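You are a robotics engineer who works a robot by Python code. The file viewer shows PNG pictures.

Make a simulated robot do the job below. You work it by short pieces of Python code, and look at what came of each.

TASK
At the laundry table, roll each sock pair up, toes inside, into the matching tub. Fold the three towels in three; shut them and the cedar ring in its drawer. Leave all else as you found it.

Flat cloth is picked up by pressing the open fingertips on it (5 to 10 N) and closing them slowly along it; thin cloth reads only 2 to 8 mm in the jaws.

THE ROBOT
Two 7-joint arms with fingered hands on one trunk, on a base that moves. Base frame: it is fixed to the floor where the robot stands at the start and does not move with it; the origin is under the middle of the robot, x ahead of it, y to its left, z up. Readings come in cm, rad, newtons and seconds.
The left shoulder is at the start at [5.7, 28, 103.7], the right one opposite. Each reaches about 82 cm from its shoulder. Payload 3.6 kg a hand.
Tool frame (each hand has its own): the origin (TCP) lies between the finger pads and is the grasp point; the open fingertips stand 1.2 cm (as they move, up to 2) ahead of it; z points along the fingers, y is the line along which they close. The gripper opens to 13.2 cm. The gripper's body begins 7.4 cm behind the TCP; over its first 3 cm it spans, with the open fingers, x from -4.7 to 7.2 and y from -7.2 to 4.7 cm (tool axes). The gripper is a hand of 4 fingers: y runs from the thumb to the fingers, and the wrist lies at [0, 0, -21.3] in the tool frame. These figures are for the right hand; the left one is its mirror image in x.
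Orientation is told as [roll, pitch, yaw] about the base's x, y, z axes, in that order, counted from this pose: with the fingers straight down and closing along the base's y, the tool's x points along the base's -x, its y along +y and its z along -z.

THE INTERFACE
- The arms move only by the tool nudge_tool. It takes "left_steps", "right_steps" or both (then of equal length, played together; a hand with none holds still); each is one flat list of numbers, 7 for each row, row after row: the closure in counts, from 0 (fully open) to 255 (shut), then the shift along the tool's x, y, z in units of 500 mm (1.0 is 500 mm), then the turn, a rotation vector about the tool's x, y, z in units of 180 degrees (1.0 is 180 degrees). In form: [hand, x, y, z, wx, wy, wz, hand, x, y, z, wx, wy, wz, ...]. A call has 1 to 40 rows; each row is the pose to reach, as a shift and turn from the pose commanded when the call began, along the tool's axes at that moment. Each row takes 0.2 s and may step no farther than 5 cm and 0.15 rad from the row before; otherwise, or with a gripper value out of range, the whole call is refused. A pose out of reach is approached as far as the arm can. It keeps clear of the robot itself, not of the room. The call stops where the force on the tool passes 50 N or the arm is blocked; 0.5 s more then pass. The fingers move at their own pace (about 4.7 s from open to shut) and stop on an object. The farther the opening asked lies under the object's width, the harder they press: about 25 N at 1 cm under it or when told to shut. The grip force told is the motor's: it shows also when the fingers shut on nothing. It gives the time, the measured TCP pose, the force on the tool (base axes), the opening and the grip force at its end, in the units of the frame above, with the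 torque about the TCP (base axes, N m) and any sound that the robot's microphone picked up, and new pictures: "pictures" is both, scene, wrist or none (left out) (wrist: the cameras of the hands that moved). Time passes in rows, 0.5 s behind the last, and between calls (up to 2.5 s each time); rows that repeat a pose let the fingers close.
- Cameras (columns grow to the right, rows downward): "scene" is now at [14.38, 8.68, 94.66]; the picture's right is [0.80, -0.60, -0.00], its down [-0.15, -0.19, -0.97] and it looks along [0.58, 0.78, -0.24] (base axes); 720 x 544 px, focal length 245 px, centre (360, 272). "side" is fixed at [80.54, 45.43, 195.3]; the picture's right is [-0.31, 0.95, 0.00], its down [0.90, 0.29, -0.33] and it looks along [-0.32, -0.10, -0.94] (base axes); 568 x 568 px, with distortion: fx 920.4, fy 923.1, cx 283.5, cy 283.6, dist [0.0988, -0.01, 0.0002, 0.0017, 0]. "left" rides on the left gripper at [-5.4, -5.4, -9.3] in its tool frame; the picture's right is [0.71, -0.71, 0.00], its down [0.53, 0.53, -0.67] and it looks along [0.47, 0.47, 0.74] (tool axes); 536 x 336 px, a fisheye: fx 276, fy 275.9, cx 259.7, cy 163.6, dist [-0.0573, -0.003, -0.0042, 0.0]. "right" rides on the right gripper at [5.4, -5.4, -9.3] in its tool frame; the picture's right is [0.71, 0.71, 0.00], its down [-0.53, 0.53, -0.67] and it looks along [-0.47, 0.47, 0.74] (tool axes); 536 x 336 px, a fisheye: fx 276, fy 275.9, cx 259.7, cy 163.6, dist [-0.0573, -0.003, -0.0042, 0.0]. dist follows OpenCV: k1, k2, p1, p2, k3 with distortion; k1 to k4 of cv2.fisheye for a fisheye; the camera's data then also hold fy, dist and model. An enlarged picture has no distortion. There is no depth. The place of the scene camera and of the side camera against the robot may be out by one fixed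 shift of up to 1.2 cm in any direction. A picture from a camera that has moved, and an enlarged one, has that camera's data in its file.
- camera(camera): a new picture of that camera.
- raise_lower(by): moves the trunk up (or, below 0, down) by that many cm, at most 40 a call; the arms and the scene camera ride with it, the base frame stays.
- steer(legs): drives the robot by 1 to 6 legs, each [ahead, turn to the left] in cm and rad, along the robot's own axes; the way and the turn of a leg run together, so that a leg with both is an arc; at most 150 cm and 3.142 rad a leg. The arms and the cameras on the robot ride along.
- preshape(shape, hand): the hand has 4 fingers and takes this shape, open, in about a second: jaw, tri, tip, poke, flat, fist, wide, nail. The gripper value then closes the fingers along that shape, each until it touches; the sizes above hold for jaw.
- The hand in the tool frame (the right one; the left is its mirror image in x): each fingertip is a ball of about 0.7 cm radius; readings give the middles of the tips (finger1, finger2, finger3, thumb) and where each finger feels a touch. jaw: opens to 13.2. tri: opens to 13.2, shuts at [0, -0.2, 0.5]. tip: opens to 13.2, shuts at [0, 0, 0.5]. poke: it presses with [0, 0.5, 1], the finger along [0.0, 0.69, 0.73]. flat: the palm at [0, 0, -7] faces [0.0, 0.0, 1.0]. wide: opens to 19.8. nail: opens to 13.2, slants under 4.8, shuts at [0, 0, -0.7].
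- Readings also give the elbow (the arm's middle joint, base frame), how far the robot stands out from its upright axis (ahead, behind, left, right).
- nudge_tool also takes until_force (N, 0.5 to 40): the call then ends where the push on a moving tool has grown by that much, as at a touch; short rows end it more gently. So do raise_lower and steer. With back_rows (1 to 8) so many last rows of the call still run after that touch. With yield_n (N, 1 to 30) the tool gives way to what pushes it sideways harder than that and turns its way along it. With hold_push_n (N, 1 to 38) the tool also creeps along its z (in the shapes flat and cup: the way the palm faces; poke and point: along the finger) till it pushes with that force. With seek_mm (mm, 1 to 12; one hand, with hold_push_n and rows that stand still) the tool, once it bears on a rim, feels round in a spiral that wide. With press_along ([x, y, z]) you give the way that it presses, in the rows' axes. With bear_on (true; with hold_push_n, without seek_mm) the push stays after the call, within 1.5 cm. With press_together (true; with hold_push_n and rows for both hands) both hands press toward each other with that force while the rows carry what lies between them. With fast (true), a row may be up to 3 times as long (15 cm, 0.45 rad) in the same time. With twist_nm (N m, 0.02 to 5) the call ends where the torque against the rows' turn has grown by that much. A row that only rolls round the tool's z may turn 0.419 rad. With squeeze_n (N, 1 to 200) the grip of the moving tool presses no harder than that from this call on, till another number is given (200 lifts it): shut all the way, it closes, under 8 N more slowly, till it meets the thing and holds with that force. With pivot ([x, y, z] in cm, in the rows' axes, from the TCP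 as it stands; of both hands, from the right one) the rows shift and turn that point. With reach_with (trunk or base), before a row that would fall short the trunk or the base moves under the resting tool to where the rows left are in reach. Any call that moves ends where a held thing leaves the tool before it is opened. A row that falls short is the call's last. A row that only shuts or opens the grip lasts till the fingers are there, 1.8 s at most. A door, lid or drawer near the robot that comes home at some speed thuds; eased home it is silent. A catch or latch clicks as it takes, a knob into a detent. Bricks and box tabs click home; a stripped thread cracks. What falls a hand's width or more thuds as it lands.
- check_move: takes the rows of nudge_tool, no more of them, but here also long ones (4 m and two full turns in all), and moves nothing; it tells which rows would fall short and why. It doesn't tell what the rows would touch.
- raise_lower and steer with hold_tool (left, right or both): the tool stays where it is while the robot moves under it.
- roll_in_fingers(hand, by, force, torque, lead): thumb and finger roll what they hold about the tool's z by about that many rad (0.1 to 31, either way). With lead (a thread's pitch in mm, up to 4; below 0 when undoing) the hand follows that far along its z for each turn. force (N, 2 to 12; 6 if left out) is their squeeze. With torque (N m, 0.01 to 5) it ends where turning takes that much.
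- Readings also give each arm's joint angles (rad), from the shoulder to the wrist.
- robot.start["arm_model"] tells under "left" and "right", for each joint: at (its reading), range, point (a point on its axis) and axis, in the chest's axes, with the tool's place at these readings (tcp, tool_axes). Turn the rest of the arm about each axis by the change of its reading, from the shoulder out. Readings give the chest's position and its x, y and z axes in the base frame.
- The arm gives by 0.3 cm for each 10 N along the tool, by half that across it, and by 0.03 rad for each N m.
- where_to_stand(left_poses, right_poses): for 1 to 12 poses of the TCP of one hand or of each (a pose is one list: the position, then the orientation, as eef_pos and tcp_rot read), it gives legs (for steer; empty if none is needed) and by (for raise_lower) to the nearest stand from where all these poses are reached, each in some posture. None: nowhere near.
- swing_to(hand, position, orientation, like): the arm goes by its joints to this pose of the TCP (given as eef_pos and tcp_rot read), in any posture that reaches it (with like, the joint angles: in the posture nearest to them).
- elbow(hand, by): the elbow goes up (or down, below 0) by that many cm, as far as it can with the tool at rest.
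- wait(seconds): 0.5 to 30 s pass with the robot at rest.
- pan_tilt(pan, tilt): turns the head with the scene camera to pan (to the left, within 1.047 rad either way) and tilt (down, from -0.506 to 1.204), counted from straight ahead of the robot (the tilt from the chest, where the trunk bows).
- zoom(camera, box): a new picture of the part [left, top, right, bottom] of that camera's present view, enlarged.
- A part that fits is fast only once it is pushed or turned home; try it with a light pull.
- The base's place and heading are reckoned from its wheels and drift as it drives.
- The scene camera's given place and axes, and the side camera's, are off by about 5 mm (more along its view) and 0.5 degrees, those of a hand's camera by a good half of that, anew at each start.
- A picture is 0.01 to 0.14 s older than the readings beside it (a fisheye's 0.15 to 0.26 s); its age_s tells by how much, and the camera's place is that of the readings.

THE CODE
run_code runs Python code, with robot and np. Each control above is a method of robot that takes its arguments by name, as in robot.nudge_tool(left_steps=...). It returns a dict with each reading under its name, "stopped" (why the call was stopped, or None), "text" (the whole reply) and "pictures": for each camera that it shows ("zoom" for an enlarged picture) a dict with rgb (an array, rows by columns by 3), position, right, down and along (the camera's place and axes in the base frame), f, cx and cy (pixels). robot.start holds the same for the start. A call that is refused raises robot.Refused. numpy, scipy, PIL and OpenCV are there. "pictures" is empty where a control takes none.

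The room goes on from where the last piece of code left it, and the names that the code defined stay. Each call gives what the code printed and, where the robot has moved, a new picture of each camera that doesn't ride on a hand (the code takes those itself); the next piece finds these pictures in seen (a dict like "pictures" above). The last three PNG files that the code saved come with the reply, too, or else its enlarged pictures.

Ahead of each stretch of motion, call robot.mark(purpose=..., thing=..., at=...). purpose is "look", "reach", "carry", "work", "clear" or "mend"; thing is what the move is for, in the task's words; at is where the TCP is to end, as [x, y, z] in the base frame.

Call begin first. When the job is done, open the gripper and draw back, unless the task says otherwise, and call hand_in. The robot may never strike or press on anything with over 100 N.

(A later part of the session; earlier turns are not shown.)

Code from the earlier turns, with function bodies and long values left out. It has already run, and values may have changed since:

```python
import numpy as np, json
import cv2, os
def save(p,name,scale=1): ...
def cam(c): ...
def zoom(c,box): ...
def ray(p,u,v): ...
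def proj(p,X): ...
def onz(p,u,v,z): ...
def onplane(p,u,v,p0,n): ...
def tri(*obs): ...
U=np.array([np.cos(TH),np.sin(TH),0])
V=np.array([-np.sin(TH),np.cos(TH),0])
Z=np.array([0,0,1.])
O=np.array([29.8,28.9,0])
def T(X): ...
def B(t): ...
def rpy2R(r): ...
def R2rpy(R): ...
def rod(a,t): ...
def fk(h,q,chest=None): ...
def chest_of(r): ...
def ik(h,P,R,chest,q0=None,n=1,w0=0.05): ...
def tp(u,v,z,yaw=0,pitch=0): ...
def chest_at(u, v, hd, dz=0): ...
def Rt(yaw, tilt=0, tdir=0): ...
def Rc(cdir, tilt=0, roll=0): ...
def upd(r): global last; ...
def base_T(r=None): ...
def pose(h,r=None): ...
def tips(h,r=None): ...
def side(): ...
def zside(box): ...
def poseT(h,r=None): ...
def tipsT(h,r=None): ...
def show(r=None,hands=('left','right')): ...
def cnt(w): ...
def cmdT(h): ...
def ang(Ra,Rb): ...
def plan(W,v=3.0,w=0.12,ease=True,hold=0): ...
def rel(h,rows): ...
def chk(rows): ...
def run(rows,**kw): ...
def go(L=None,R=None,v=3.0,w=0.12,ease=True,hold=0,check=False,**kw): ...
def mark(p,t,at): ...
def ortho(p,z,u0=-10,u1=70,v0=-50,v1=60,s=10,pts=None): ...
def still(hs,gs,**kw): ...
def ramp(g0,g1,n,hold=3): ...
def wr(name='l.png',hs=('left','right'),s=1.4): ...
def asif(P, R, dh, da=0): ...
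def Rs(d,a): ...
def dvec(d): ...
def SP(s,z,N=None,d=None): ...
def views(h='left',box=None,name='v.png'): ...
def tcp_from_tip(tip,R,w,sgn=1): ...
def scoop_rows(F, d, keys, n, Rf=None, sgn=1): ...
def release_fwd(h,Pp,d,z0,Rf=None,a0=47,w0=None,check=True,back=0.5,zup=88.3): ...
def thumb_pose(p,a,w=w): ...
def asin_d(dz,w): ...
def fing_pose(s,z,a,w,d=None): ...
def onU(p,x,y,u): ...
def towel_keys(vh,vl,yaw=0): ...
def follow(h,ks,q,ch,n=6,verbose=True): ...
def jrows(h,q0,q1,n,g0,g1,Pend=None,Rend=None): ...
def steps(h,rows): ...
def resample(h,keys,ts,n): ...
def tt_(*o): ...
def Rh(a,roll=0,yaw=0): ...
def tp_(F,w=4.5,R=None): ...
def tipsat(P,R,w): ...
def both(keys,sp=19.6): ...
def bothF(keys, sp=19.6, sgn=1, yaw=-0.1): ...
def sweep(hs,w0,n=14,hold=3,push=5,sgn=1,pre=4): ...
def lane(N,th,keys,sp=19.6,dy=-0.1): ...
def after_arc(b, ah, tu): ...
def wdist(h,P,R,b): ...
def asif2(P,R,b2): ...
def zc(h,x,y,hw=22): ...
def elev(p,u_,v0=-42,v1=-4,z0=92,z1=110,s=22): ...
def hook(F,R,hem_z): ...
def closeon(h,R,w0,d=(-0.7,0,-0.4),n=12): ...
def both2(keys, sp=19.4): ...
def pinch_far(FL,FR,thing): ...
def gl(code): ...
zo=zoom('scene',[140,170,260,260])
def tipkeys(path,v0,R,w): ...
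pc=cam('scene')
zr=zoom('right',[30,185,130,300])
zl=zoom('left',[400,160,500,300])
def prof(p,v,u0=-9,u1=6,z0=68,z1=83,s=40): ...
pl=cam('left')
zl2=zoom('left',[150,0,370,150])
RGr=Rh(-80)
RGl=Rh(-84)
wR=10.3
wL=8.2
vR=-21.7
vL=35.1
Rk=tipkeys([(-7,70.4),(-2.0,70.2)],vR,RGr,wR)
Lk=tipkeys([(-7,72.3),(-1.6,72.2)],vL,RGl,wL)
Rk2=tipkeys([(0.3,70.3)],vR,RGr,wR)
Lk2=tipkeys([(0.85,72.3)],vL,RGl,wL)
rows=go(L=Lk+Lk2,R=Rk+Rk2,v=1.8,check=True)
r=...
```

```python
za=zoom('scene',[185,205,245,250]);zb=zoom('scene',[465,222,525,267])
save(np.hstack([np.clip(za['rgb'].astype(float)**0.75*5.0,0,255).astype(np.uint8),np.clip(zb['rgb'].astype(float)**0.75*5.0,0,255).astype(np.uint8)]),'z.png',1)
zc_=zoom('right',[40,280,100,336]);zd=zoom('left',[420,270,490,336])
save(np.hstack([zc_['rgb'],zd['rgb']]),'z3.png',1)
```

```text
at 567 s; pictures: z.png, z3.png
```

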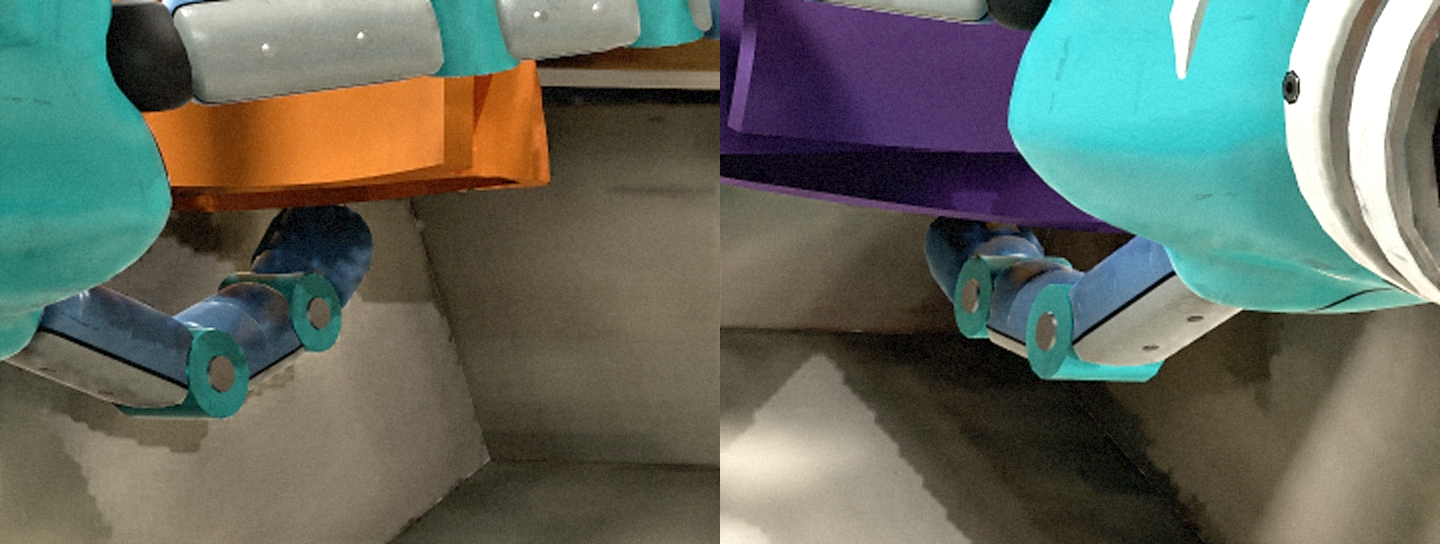

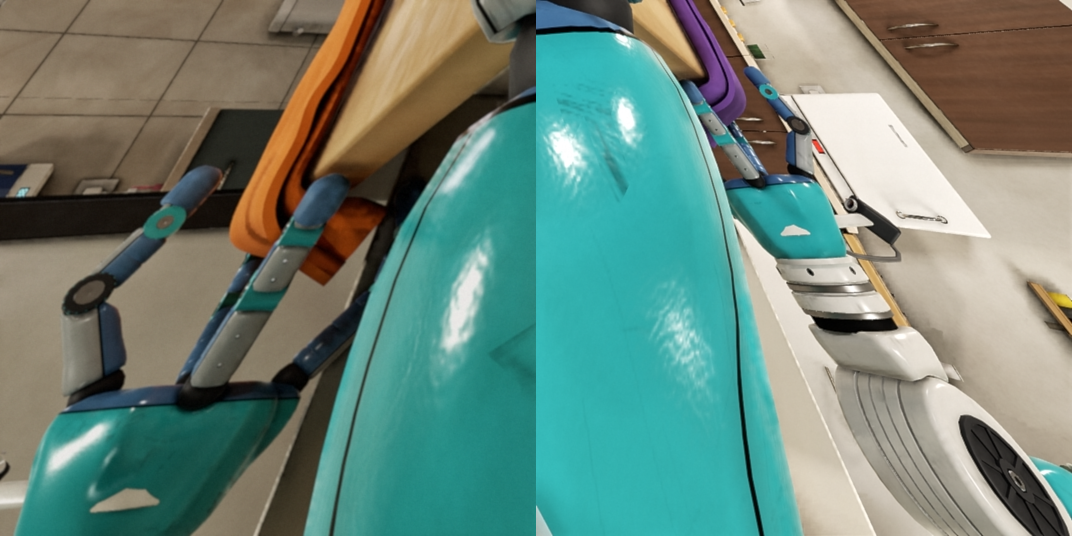

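```python
Lk=tipkeys([(0.7,73.4),(-0.4,74.3),(-1.3,75.4),(-0.6,76.9)],vL,RGl,wL)
Rk=tipkeys([(0.2,71.7),(-1.2,73.0),(-2.4,75.0),(-2.3,76.9)],vR,RGr,wR)
rows=go(L=Lk,R=Rk,v=0.8,check=True)
assert chk(rows).startswith('every')
mark('reach','purple and orange towels',Rk[-1][0])
r=run(rows)
show();print(tipsT('right').round(1));print(tipsT('left').round(1))
save(np.hstack([cam('left')['rgb'],cam('right')['rgb']]),'r.png',1.4)
za=zoom('scene',[160,170,260,245]);zb=zoom('scene',[445,170,545,245])
save(np.hstack([za['rgb'],zb['rgb']]),'z.png',1)
zc_=zoom('right',[30,250,130,336]);zd=zoom('left',[400,240,500,336])
save(np.hstack([zc_['rgb'],zd['rgb']]),'z3.png',1)
```

```text
11 rows: every row is in reach
left fingertips at the last pose, as now bent (base frame): [[18.5, 71.9, 81.7], [21.3, 62.9, 76.9], [22.4, 53.2, 81.7], [22.2, 63.1, 86.2]]
right fingertips at the last pose, as now bent (base frame): [[34.3, -2.1, 82.9], [32.6, 7.3, 77.0], [30.0, 16.6, 82.8], [34.4, 7.8, 88.3]]
t 569.6 stopped: None
  left T [-0.58 35.06 81.61] z [ 0.99 -0.   -0.1 ] y [-0.1   0.01 -0.99] F [-0.19  1.38 -4.7 ] open 8.02 ff 0.2 q [ 1.45  1.08 -2.    1.68 -0.48 -1.04 -0.69]
  right T [ -1.76 -21.63  82.68] z [ 0.98  0.   -0.17] y [-0.17  0.   -0.98] F [-0.28 -0.76 -0.7 ] open 10.26 ff 0.1 q [ 1.36  0.92 -1.7   1.8  -0.22 -1.18 -1.09]
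   > left joints allow a turn about the tool's z of: [2.618, -6.283]
   > right joints allow a turn about the tool's z of: [5.236, -2.618]
[[ -2.7 -31.3  82.8]
 [ -2.1 -21.6  77. ]
 [ -2.5 -12.1  82.8]
 [ -0.4 -21.6  88.3]]
[[-1.3 44.4 81.7]
 [-0.6 35.  76.8]
 [-1.6 25.4 81.7]
 [ 0.4 35.  86.2]]
at 570 s; pictures: scene, side, r.png, z.png, z3.png
```

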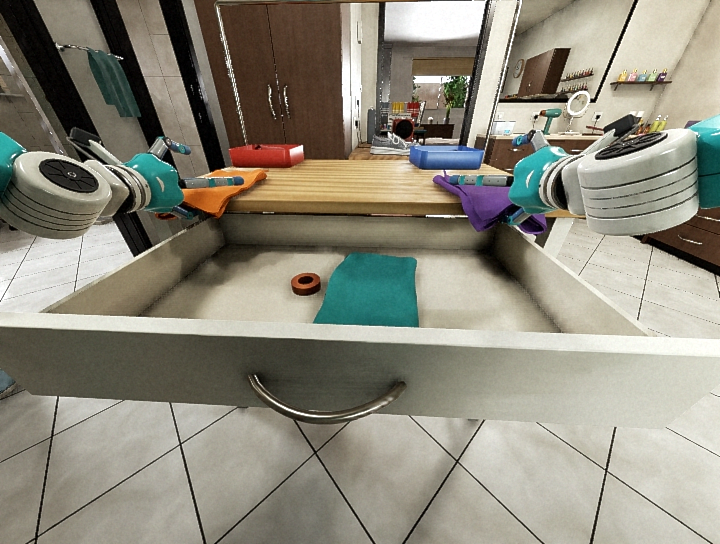

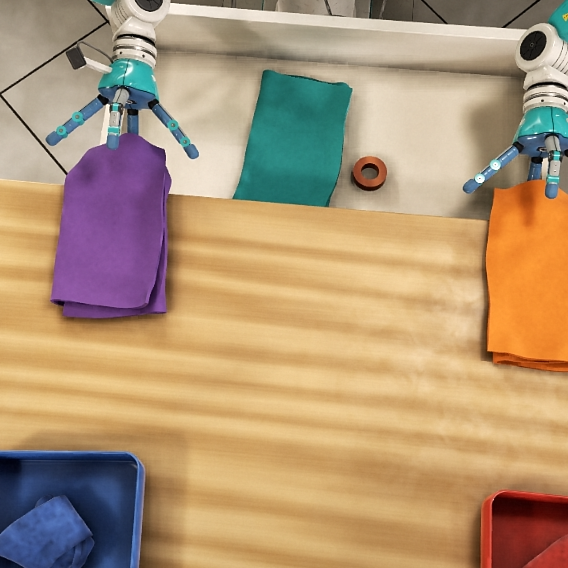

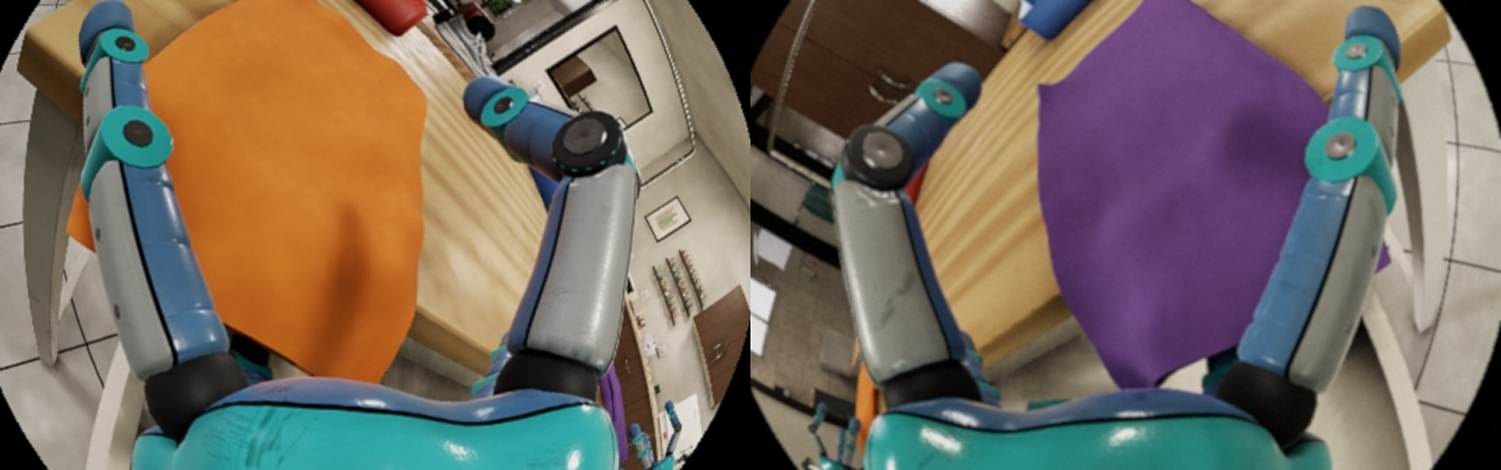

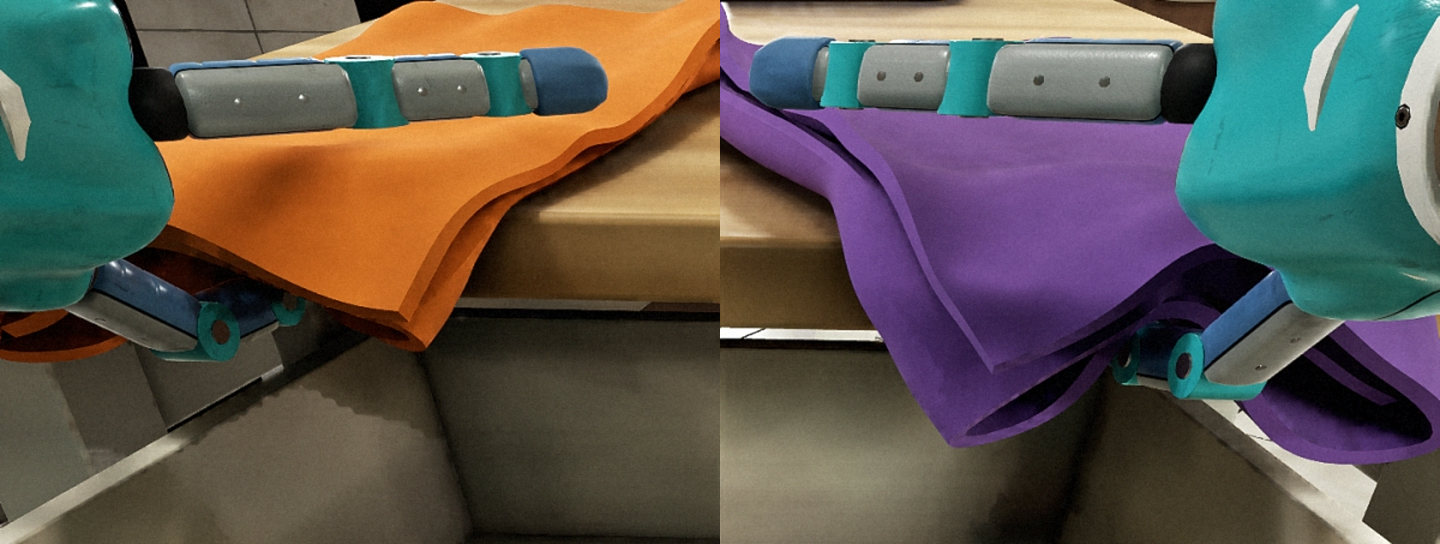

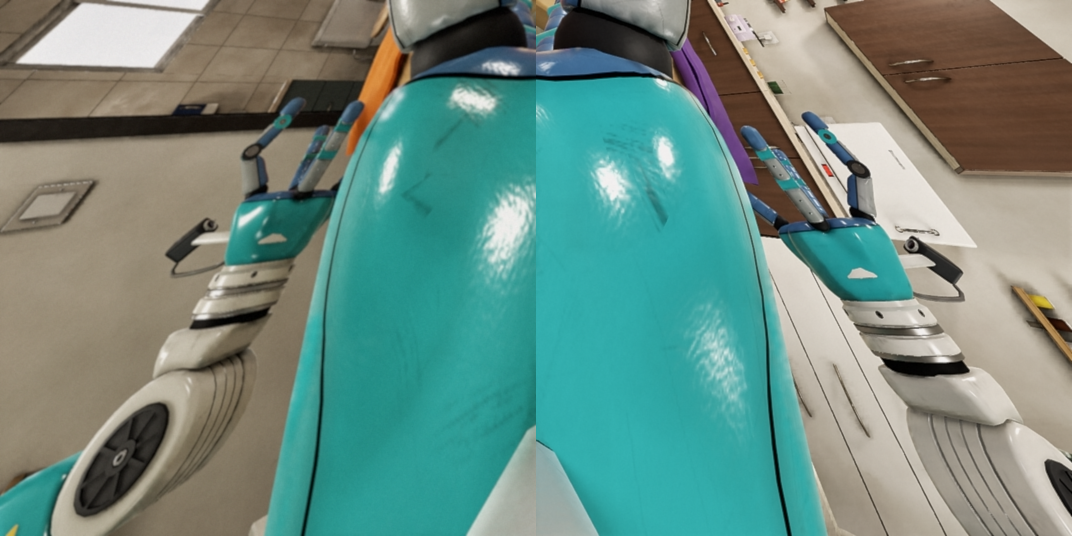

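```python
def gam(p): return np.clip(p['rgb'].astype(float)**0.65*8.0,0,255).astype(np.uint8)
za=zoom('scene',[155,190,225,243]);zb=zoom('left',[130,200,260,300])
save(gam(za),'z.png',1.5);save(gam(zb),'z3.png',1)
save(zside([470,120,568,218]),'z2.png',1)
```

```text
at 570 s; pictures: z.png, z3.png, z2.png
```

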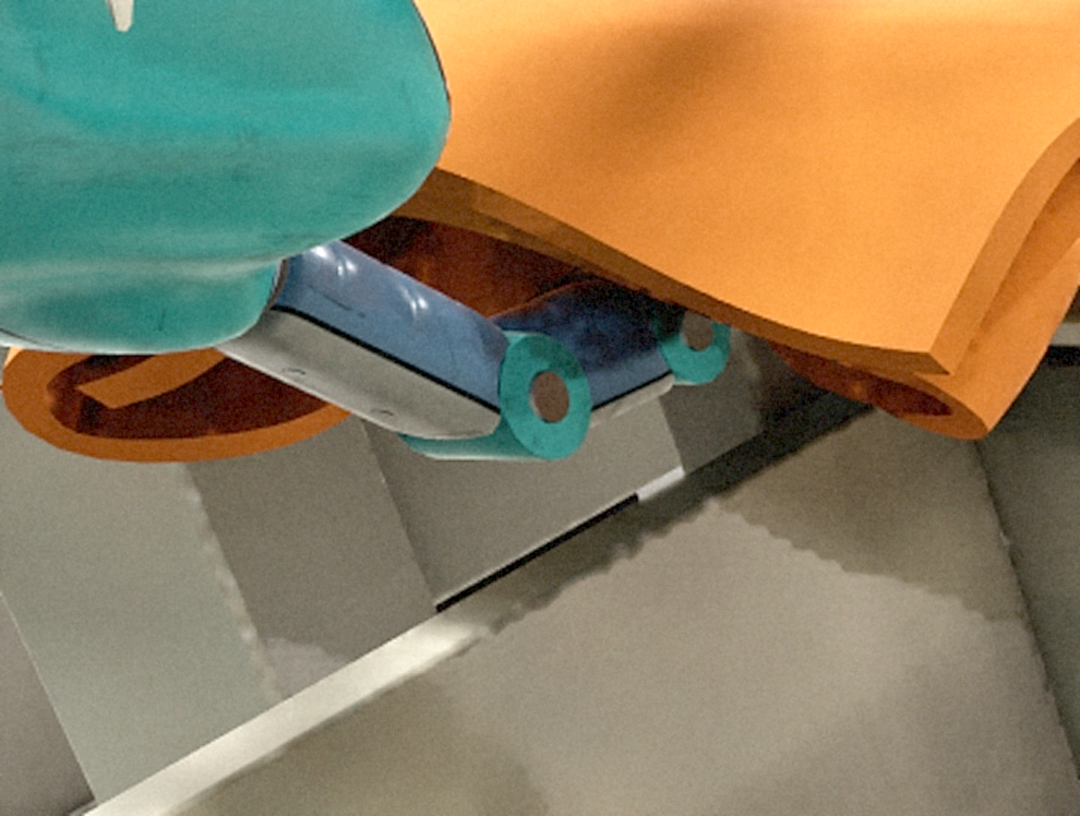

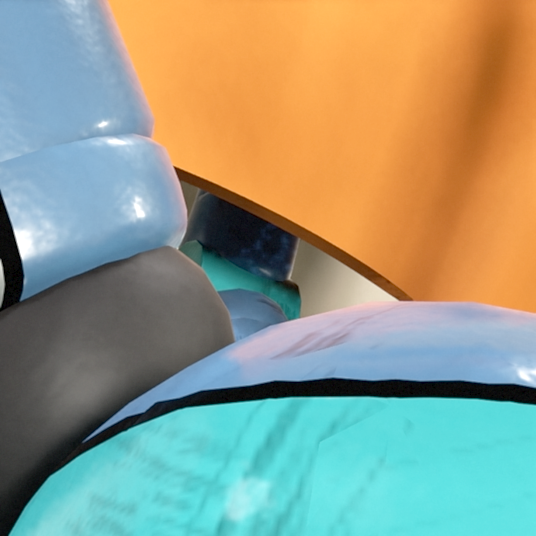

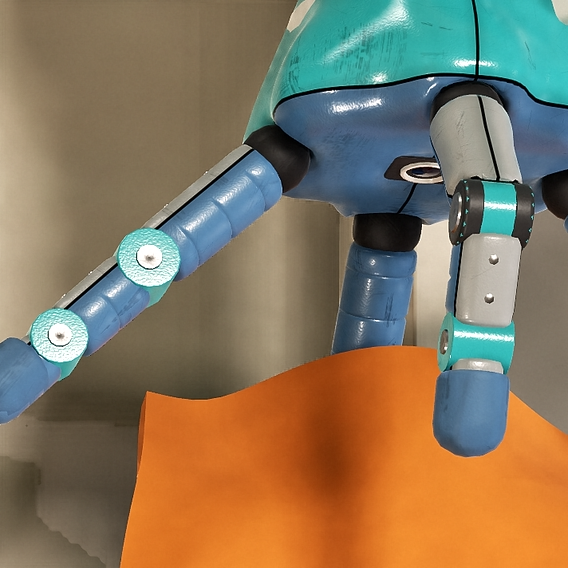

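```python
rows={'right':closeon('right',RGr,10.25,d=(-0.3,0,0.3),n=18),'left':closeon('left',RGl,8.05,d=(-0.1,0,0.4),n=18)}
print(chk(rows))
assert chk(rows).startswith('every')
mark('reach','purple and orange towels',rows['right'][-1][0])
r=run(rows,squeeze_n=12)
show();print(tipsT('right').round(1));print(tipsT('left').round(1))
save(np.hstack([cam('left')['rgb'],cam('right')['rgb']]),'r.png',1.4)
za=zoom('scene',[160,170,260,245]);zb=zoom('scene',[445,170,545,245])
save(np.hstack([za['rgb'],zb['rgb']]),'z.png',1)
```

```text
every row is in reach
left fingertips at the last pose, as now bent (base frame): [[17.9, 71.8, 78.3], [20.8, 62.8, 73.5], [22.0, 53.1, 78.3], [21.8, 63.0, 82.8]]
right fingertips at the last pose, as now bent (base frame): [[33.2, -2.4, 78.3], [31.5, 7.0, 72.4], [28.8, 16.3, 78.3], [33.3, 7.5, 83.8]]
t 574.4 stopped: None
  left T [-1.03 35.08 78.2 ] z [ 0.99 -0.   -0.1 ] y [-0.1  -0.   -0.99] F [-0.28  0.99 -4.  ] open 1.46 ff 12.1 q [ 1.38  1.02 -2.02  1.62 -0.53 -1.07 -0.62]
  right T [ -2.9  -21.67  78.14] z [ 0.98  0.   -0.17] y [-0.17  0.   -0.98] F [ 0.18 -0.55 -0.3 ] open 0.58 ff 11.9 q [ 1.26  0.87 -1.71  1.74 -0.32 -1.2  -1.03]
   > left joints allow a turn about the tool's z of: [2.618, -6.283]
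   > right joints allow a turn about the tool's z of: [5.411, -2.618]
[[ -2.7 -29.8  78.1]
 [ -2.6 -21.6  77.2]
 [ -2.8 -13.5  78.2]
 [ -2.2 -21.7  78.9]]
[[-0.7 42.8 78.1]
 [-0.8 35.1 77.3]
 [-0.8 27.3 78.2]
 [-0.6 35.1 79.1]]
at 574 s; pictures: scene, side, r.png, z.png
```

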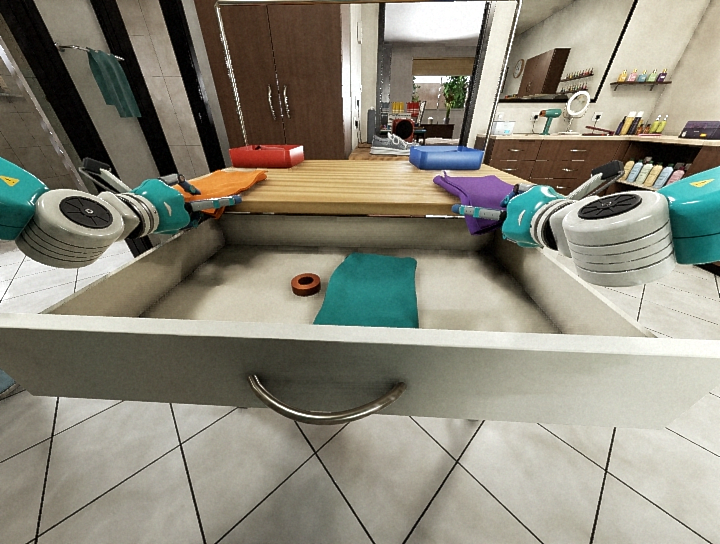

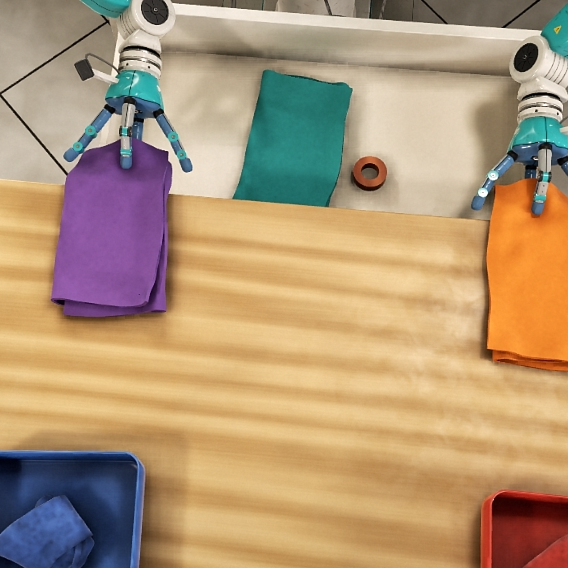

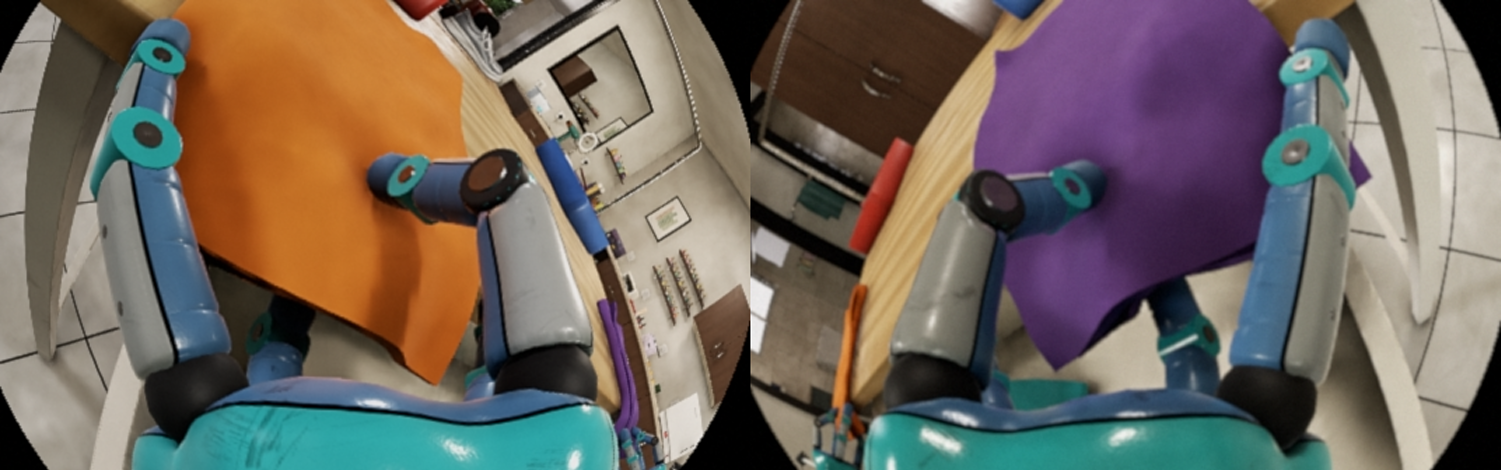

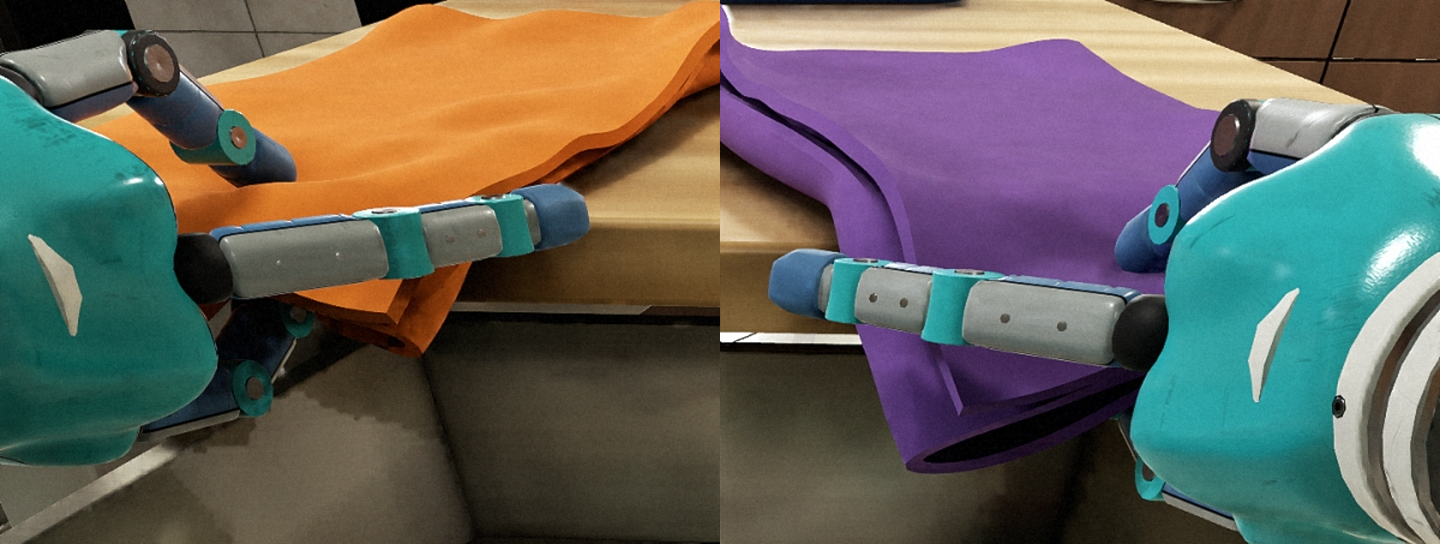

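```python
Lk=[((-2.2,31.5,82),Rh(-74,0,0.06),255),((-5,20,86.5),Rh(-58,0,0.22),255)]
Rk=[((-4.0,-19.5,82),Rh(-72,0,-0.04),255),((-6.5,-12,86),Rh(-58,0,-0.13),255)]
rows=go(L=Lk,R=Rk,v=1.6,w=0.08,check=True)
assert chk(rows).startswith('every')
mark('carry','purple and orange towels',Rk[-1][0])
r=run(rows)
show()
ps=side();save(ortho(ps,78.8,-25,25,-35,48,12),'o.png',1)
```

```text
13 rows: every row is in reach
left fingertips at the last pose, as now bent (base frame): [[17.2, 54.3, 86.3], [20.1, 47.1, 85.5], [23.9, 40.3, 86.3], [21.0, 47.5, 87.0]]
right fingertips at the last pose, as now bent (base frame): [[27.1, 7.7, 85.9], [26.1, 15.8, 84.9], [25.5, 23.9, 85.9], [27.0, 15.9, 86.4]]
t 577.5 stopped: None
  left T [-5.07 19.96 86.45] z [ 0.83  0.19 -0.53] y [-0.52 -0.11 -0.85] F [ 0.4   0.83 -3.6 ] open 1.41 ff 11.9 q [ 1.82  0.83 -1.89  1.88  0.62 -1.26 -1.1 ]
  right T [ -6.53 -11.94  85.93] z [ 0.84 -0.11 -0.53] y [-0.52  0.07 -0.85] F [ 0.19 -0.97 -0.4 ] open 0.61 ff 11.9 q [ 1.57  0.73 -1.54  1.86  0.5  -1.45 -1.33]
   > left joints allow a turn about the tool's z of: [2.443, -5.76]
   > right joints allow a turn about the tool's z of: [4.712, -2.443]
at 578 s; pictures: scene, side, o.png
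```

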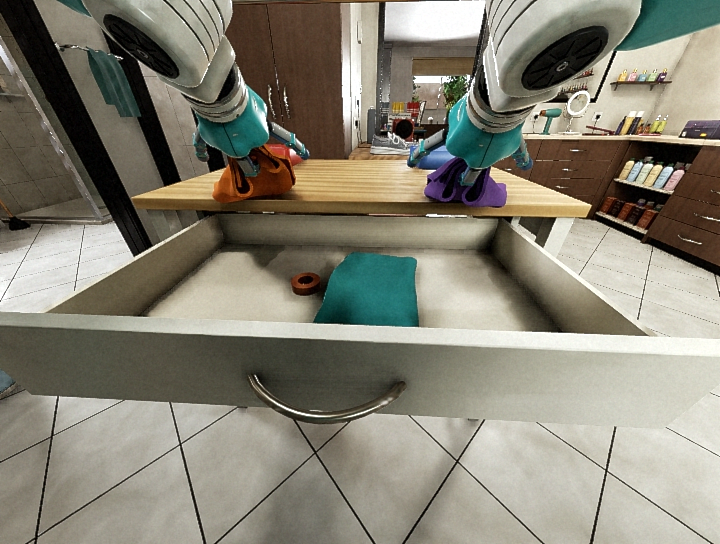

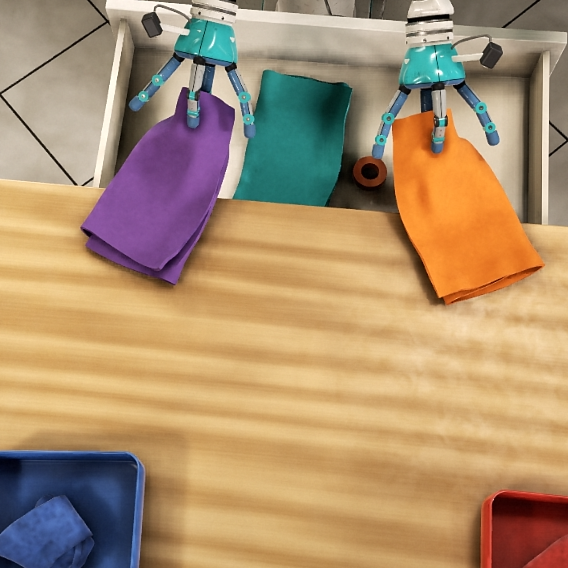

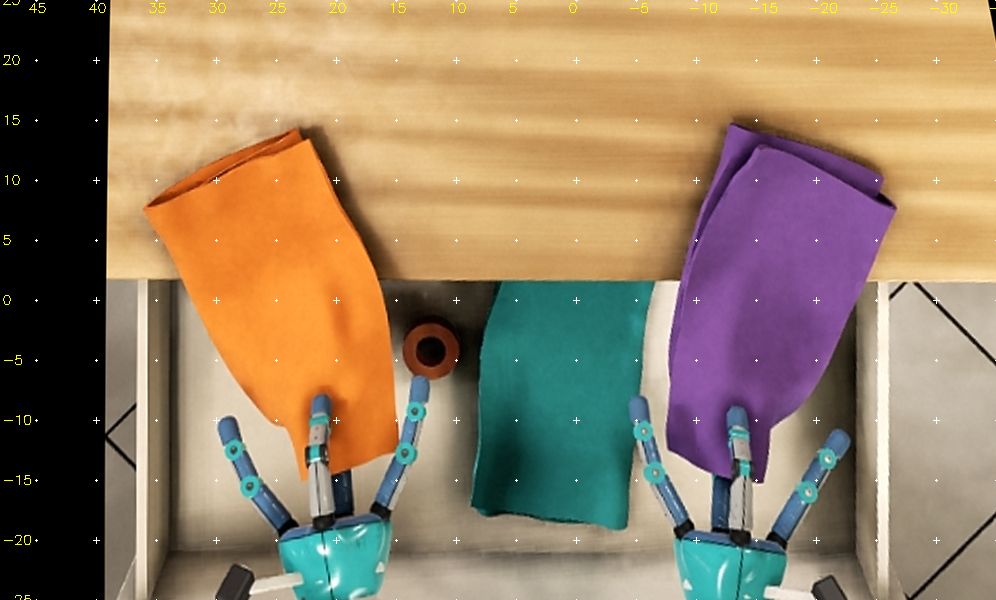

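```python
Lk=[((-12,22,83.3),Rh(-48,0,0.14),255),((-17.8,24.5,75.5),Rh(-32,0,0.04),255),((-21.3,25.3,68.2),Rh(-20),255)]
Rk=[((-12.5,-13,83.3),Rh(-48,0,-0.09),255),((-17.8,-15.2,75.5),Rh(-32,0,-0.03),255),((-21.2,-15.7,68.2),Rh(-20),255)]
rows=go(L=Lk,R=Rk,v=1.6,w=0.08,check=True)
assert chk(rows).startswith('every')
mark('carry','purple and orange towels',Rk[-1][0])
r=run(rows)
show()
zs=zside([80,0,568,230]) if False else None
ps=side();save(ortho(ps,66.3,-34,2,-32,42,14),'o.png',1)
save(np.hstack([cam('left')['rgb'],cam('right')['rgb']]),'r.png',1.4)
save(zoom('scene',[130,190,590,340]),'z.png',1.8)
```

```text
18 rows: every row is in reach
left fingertips at the last pose, as now bent (base frame): [[1.8, 56.2, 67.7], [2.5, 48.5, 67.5], [5.2, 41.4, 67.8], [4.3, 49.0, 68.1]]
right fingertips at the last pose, as now bent (base frame): [[14.7, 0.7, 68.1], [12.0, 8.6, 67.4], [11.2, 16.1, 67.8], [13.5, 8.9, 68.1]]
t 581.7 stopped: None
  left T [-21.31  25.32  68.17] z [ 0.34 -0.   -0.94] y [-0.94  0.   -0.34] F [ 0.58 -0.14  0.7 ] open 1.36 ff 12.1 q [ 1.62  1.   -2.07  2.06  0.87 -0.84 -1.4 ]
  right T [-21.18 -15.8   68.3 ] z [ 0.34 -0.   -0.94] y [-0.94  0.   -0.34] F [ 0.08 -0.53  1.7 ] open 0.66 ff 11.6 q [ 1.33  0.84 -1.61  2.    0.88 -1.21 -1.51]
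   > left joints allow a turn about the tool's z of: [2.094, -6.109]
   > right joints allow a turn about the tool's z of: [5.934, -2.269]
at 582 s; pictures: scene, side, o.png, r.png, z.png
```

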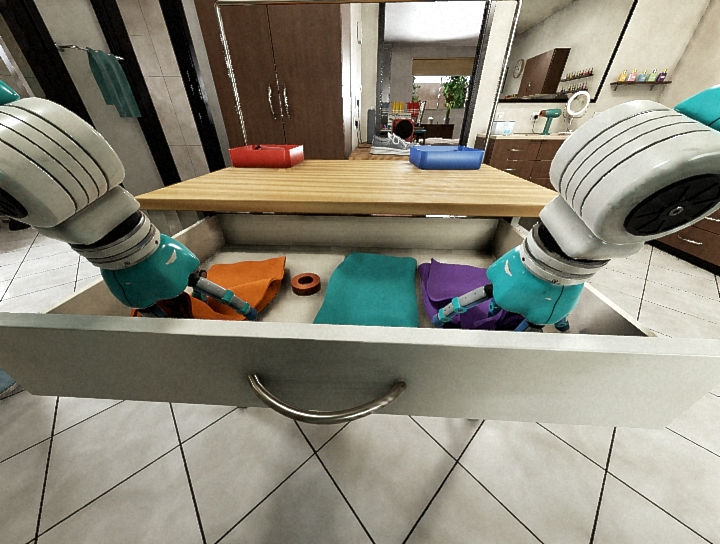

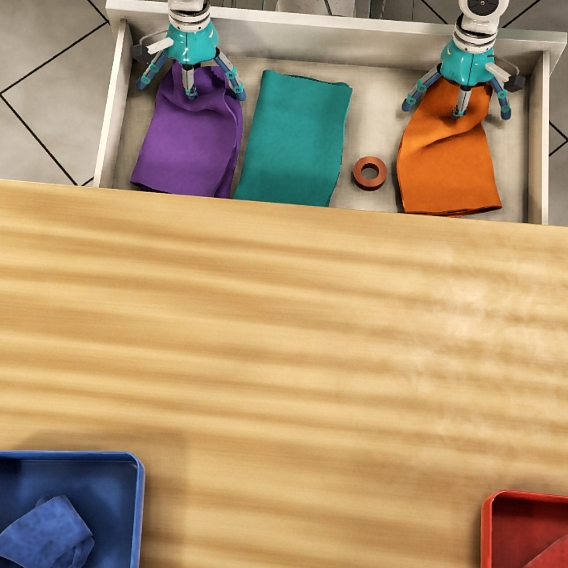

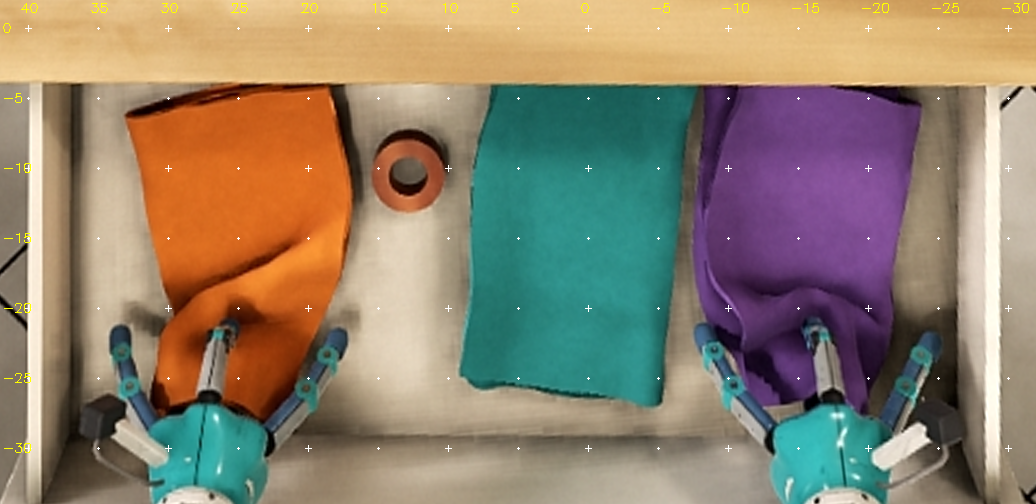

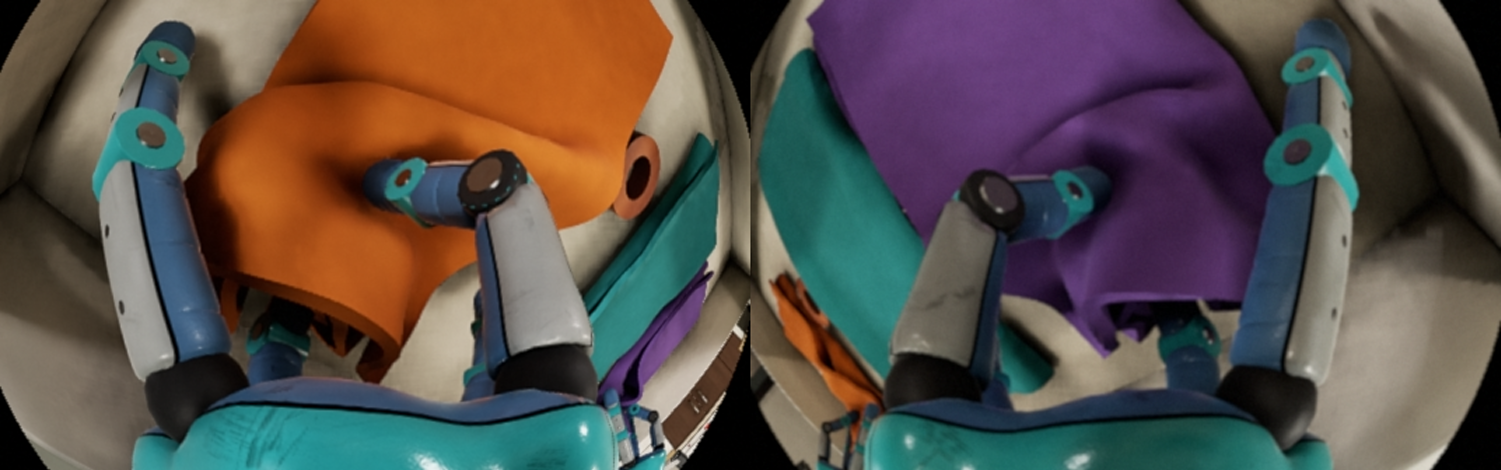

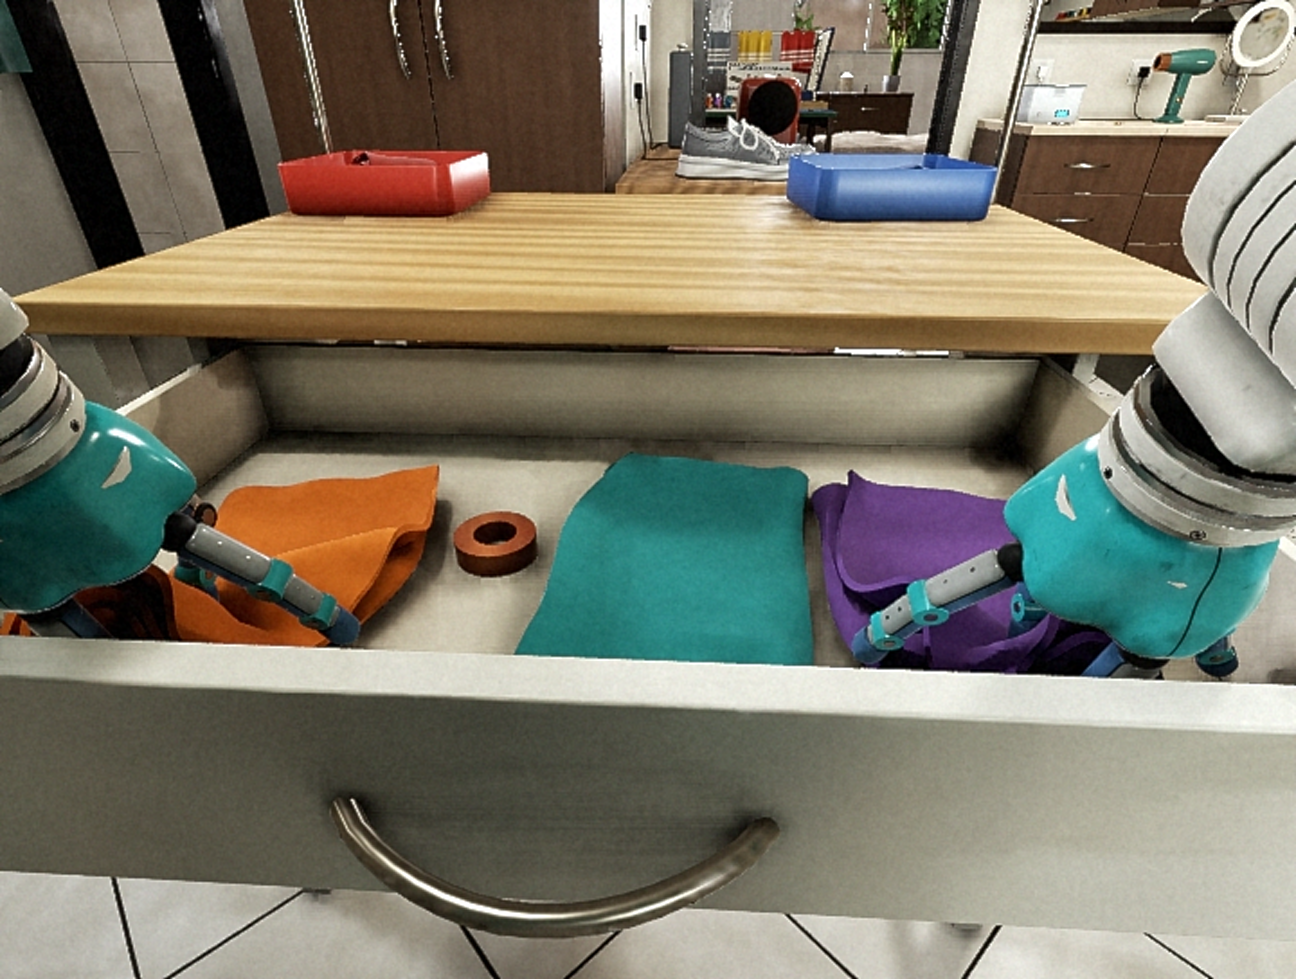

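```python
za=zside([110,40,270,200]);zb=zside([375,60,535,220])
save(np.hstack([gam(za),gam(zb)]),'z.png',1.3)
za=zoom('scene',[120,240,300,340]);zb=zoom('scene',[405,240,585,340])
save(np.vstack([gam(za),gam(zb)]),'z2.png',1.2)
za=zoom('left',[110,130,330,290]);zb=zoom('right',[190,130,410,290])
save(np.hstack([gam(za),gam(zb)]),'z3.png',1.2)
```

```text
at 582 s; pictures: z.png, z2.png, z3.png
```

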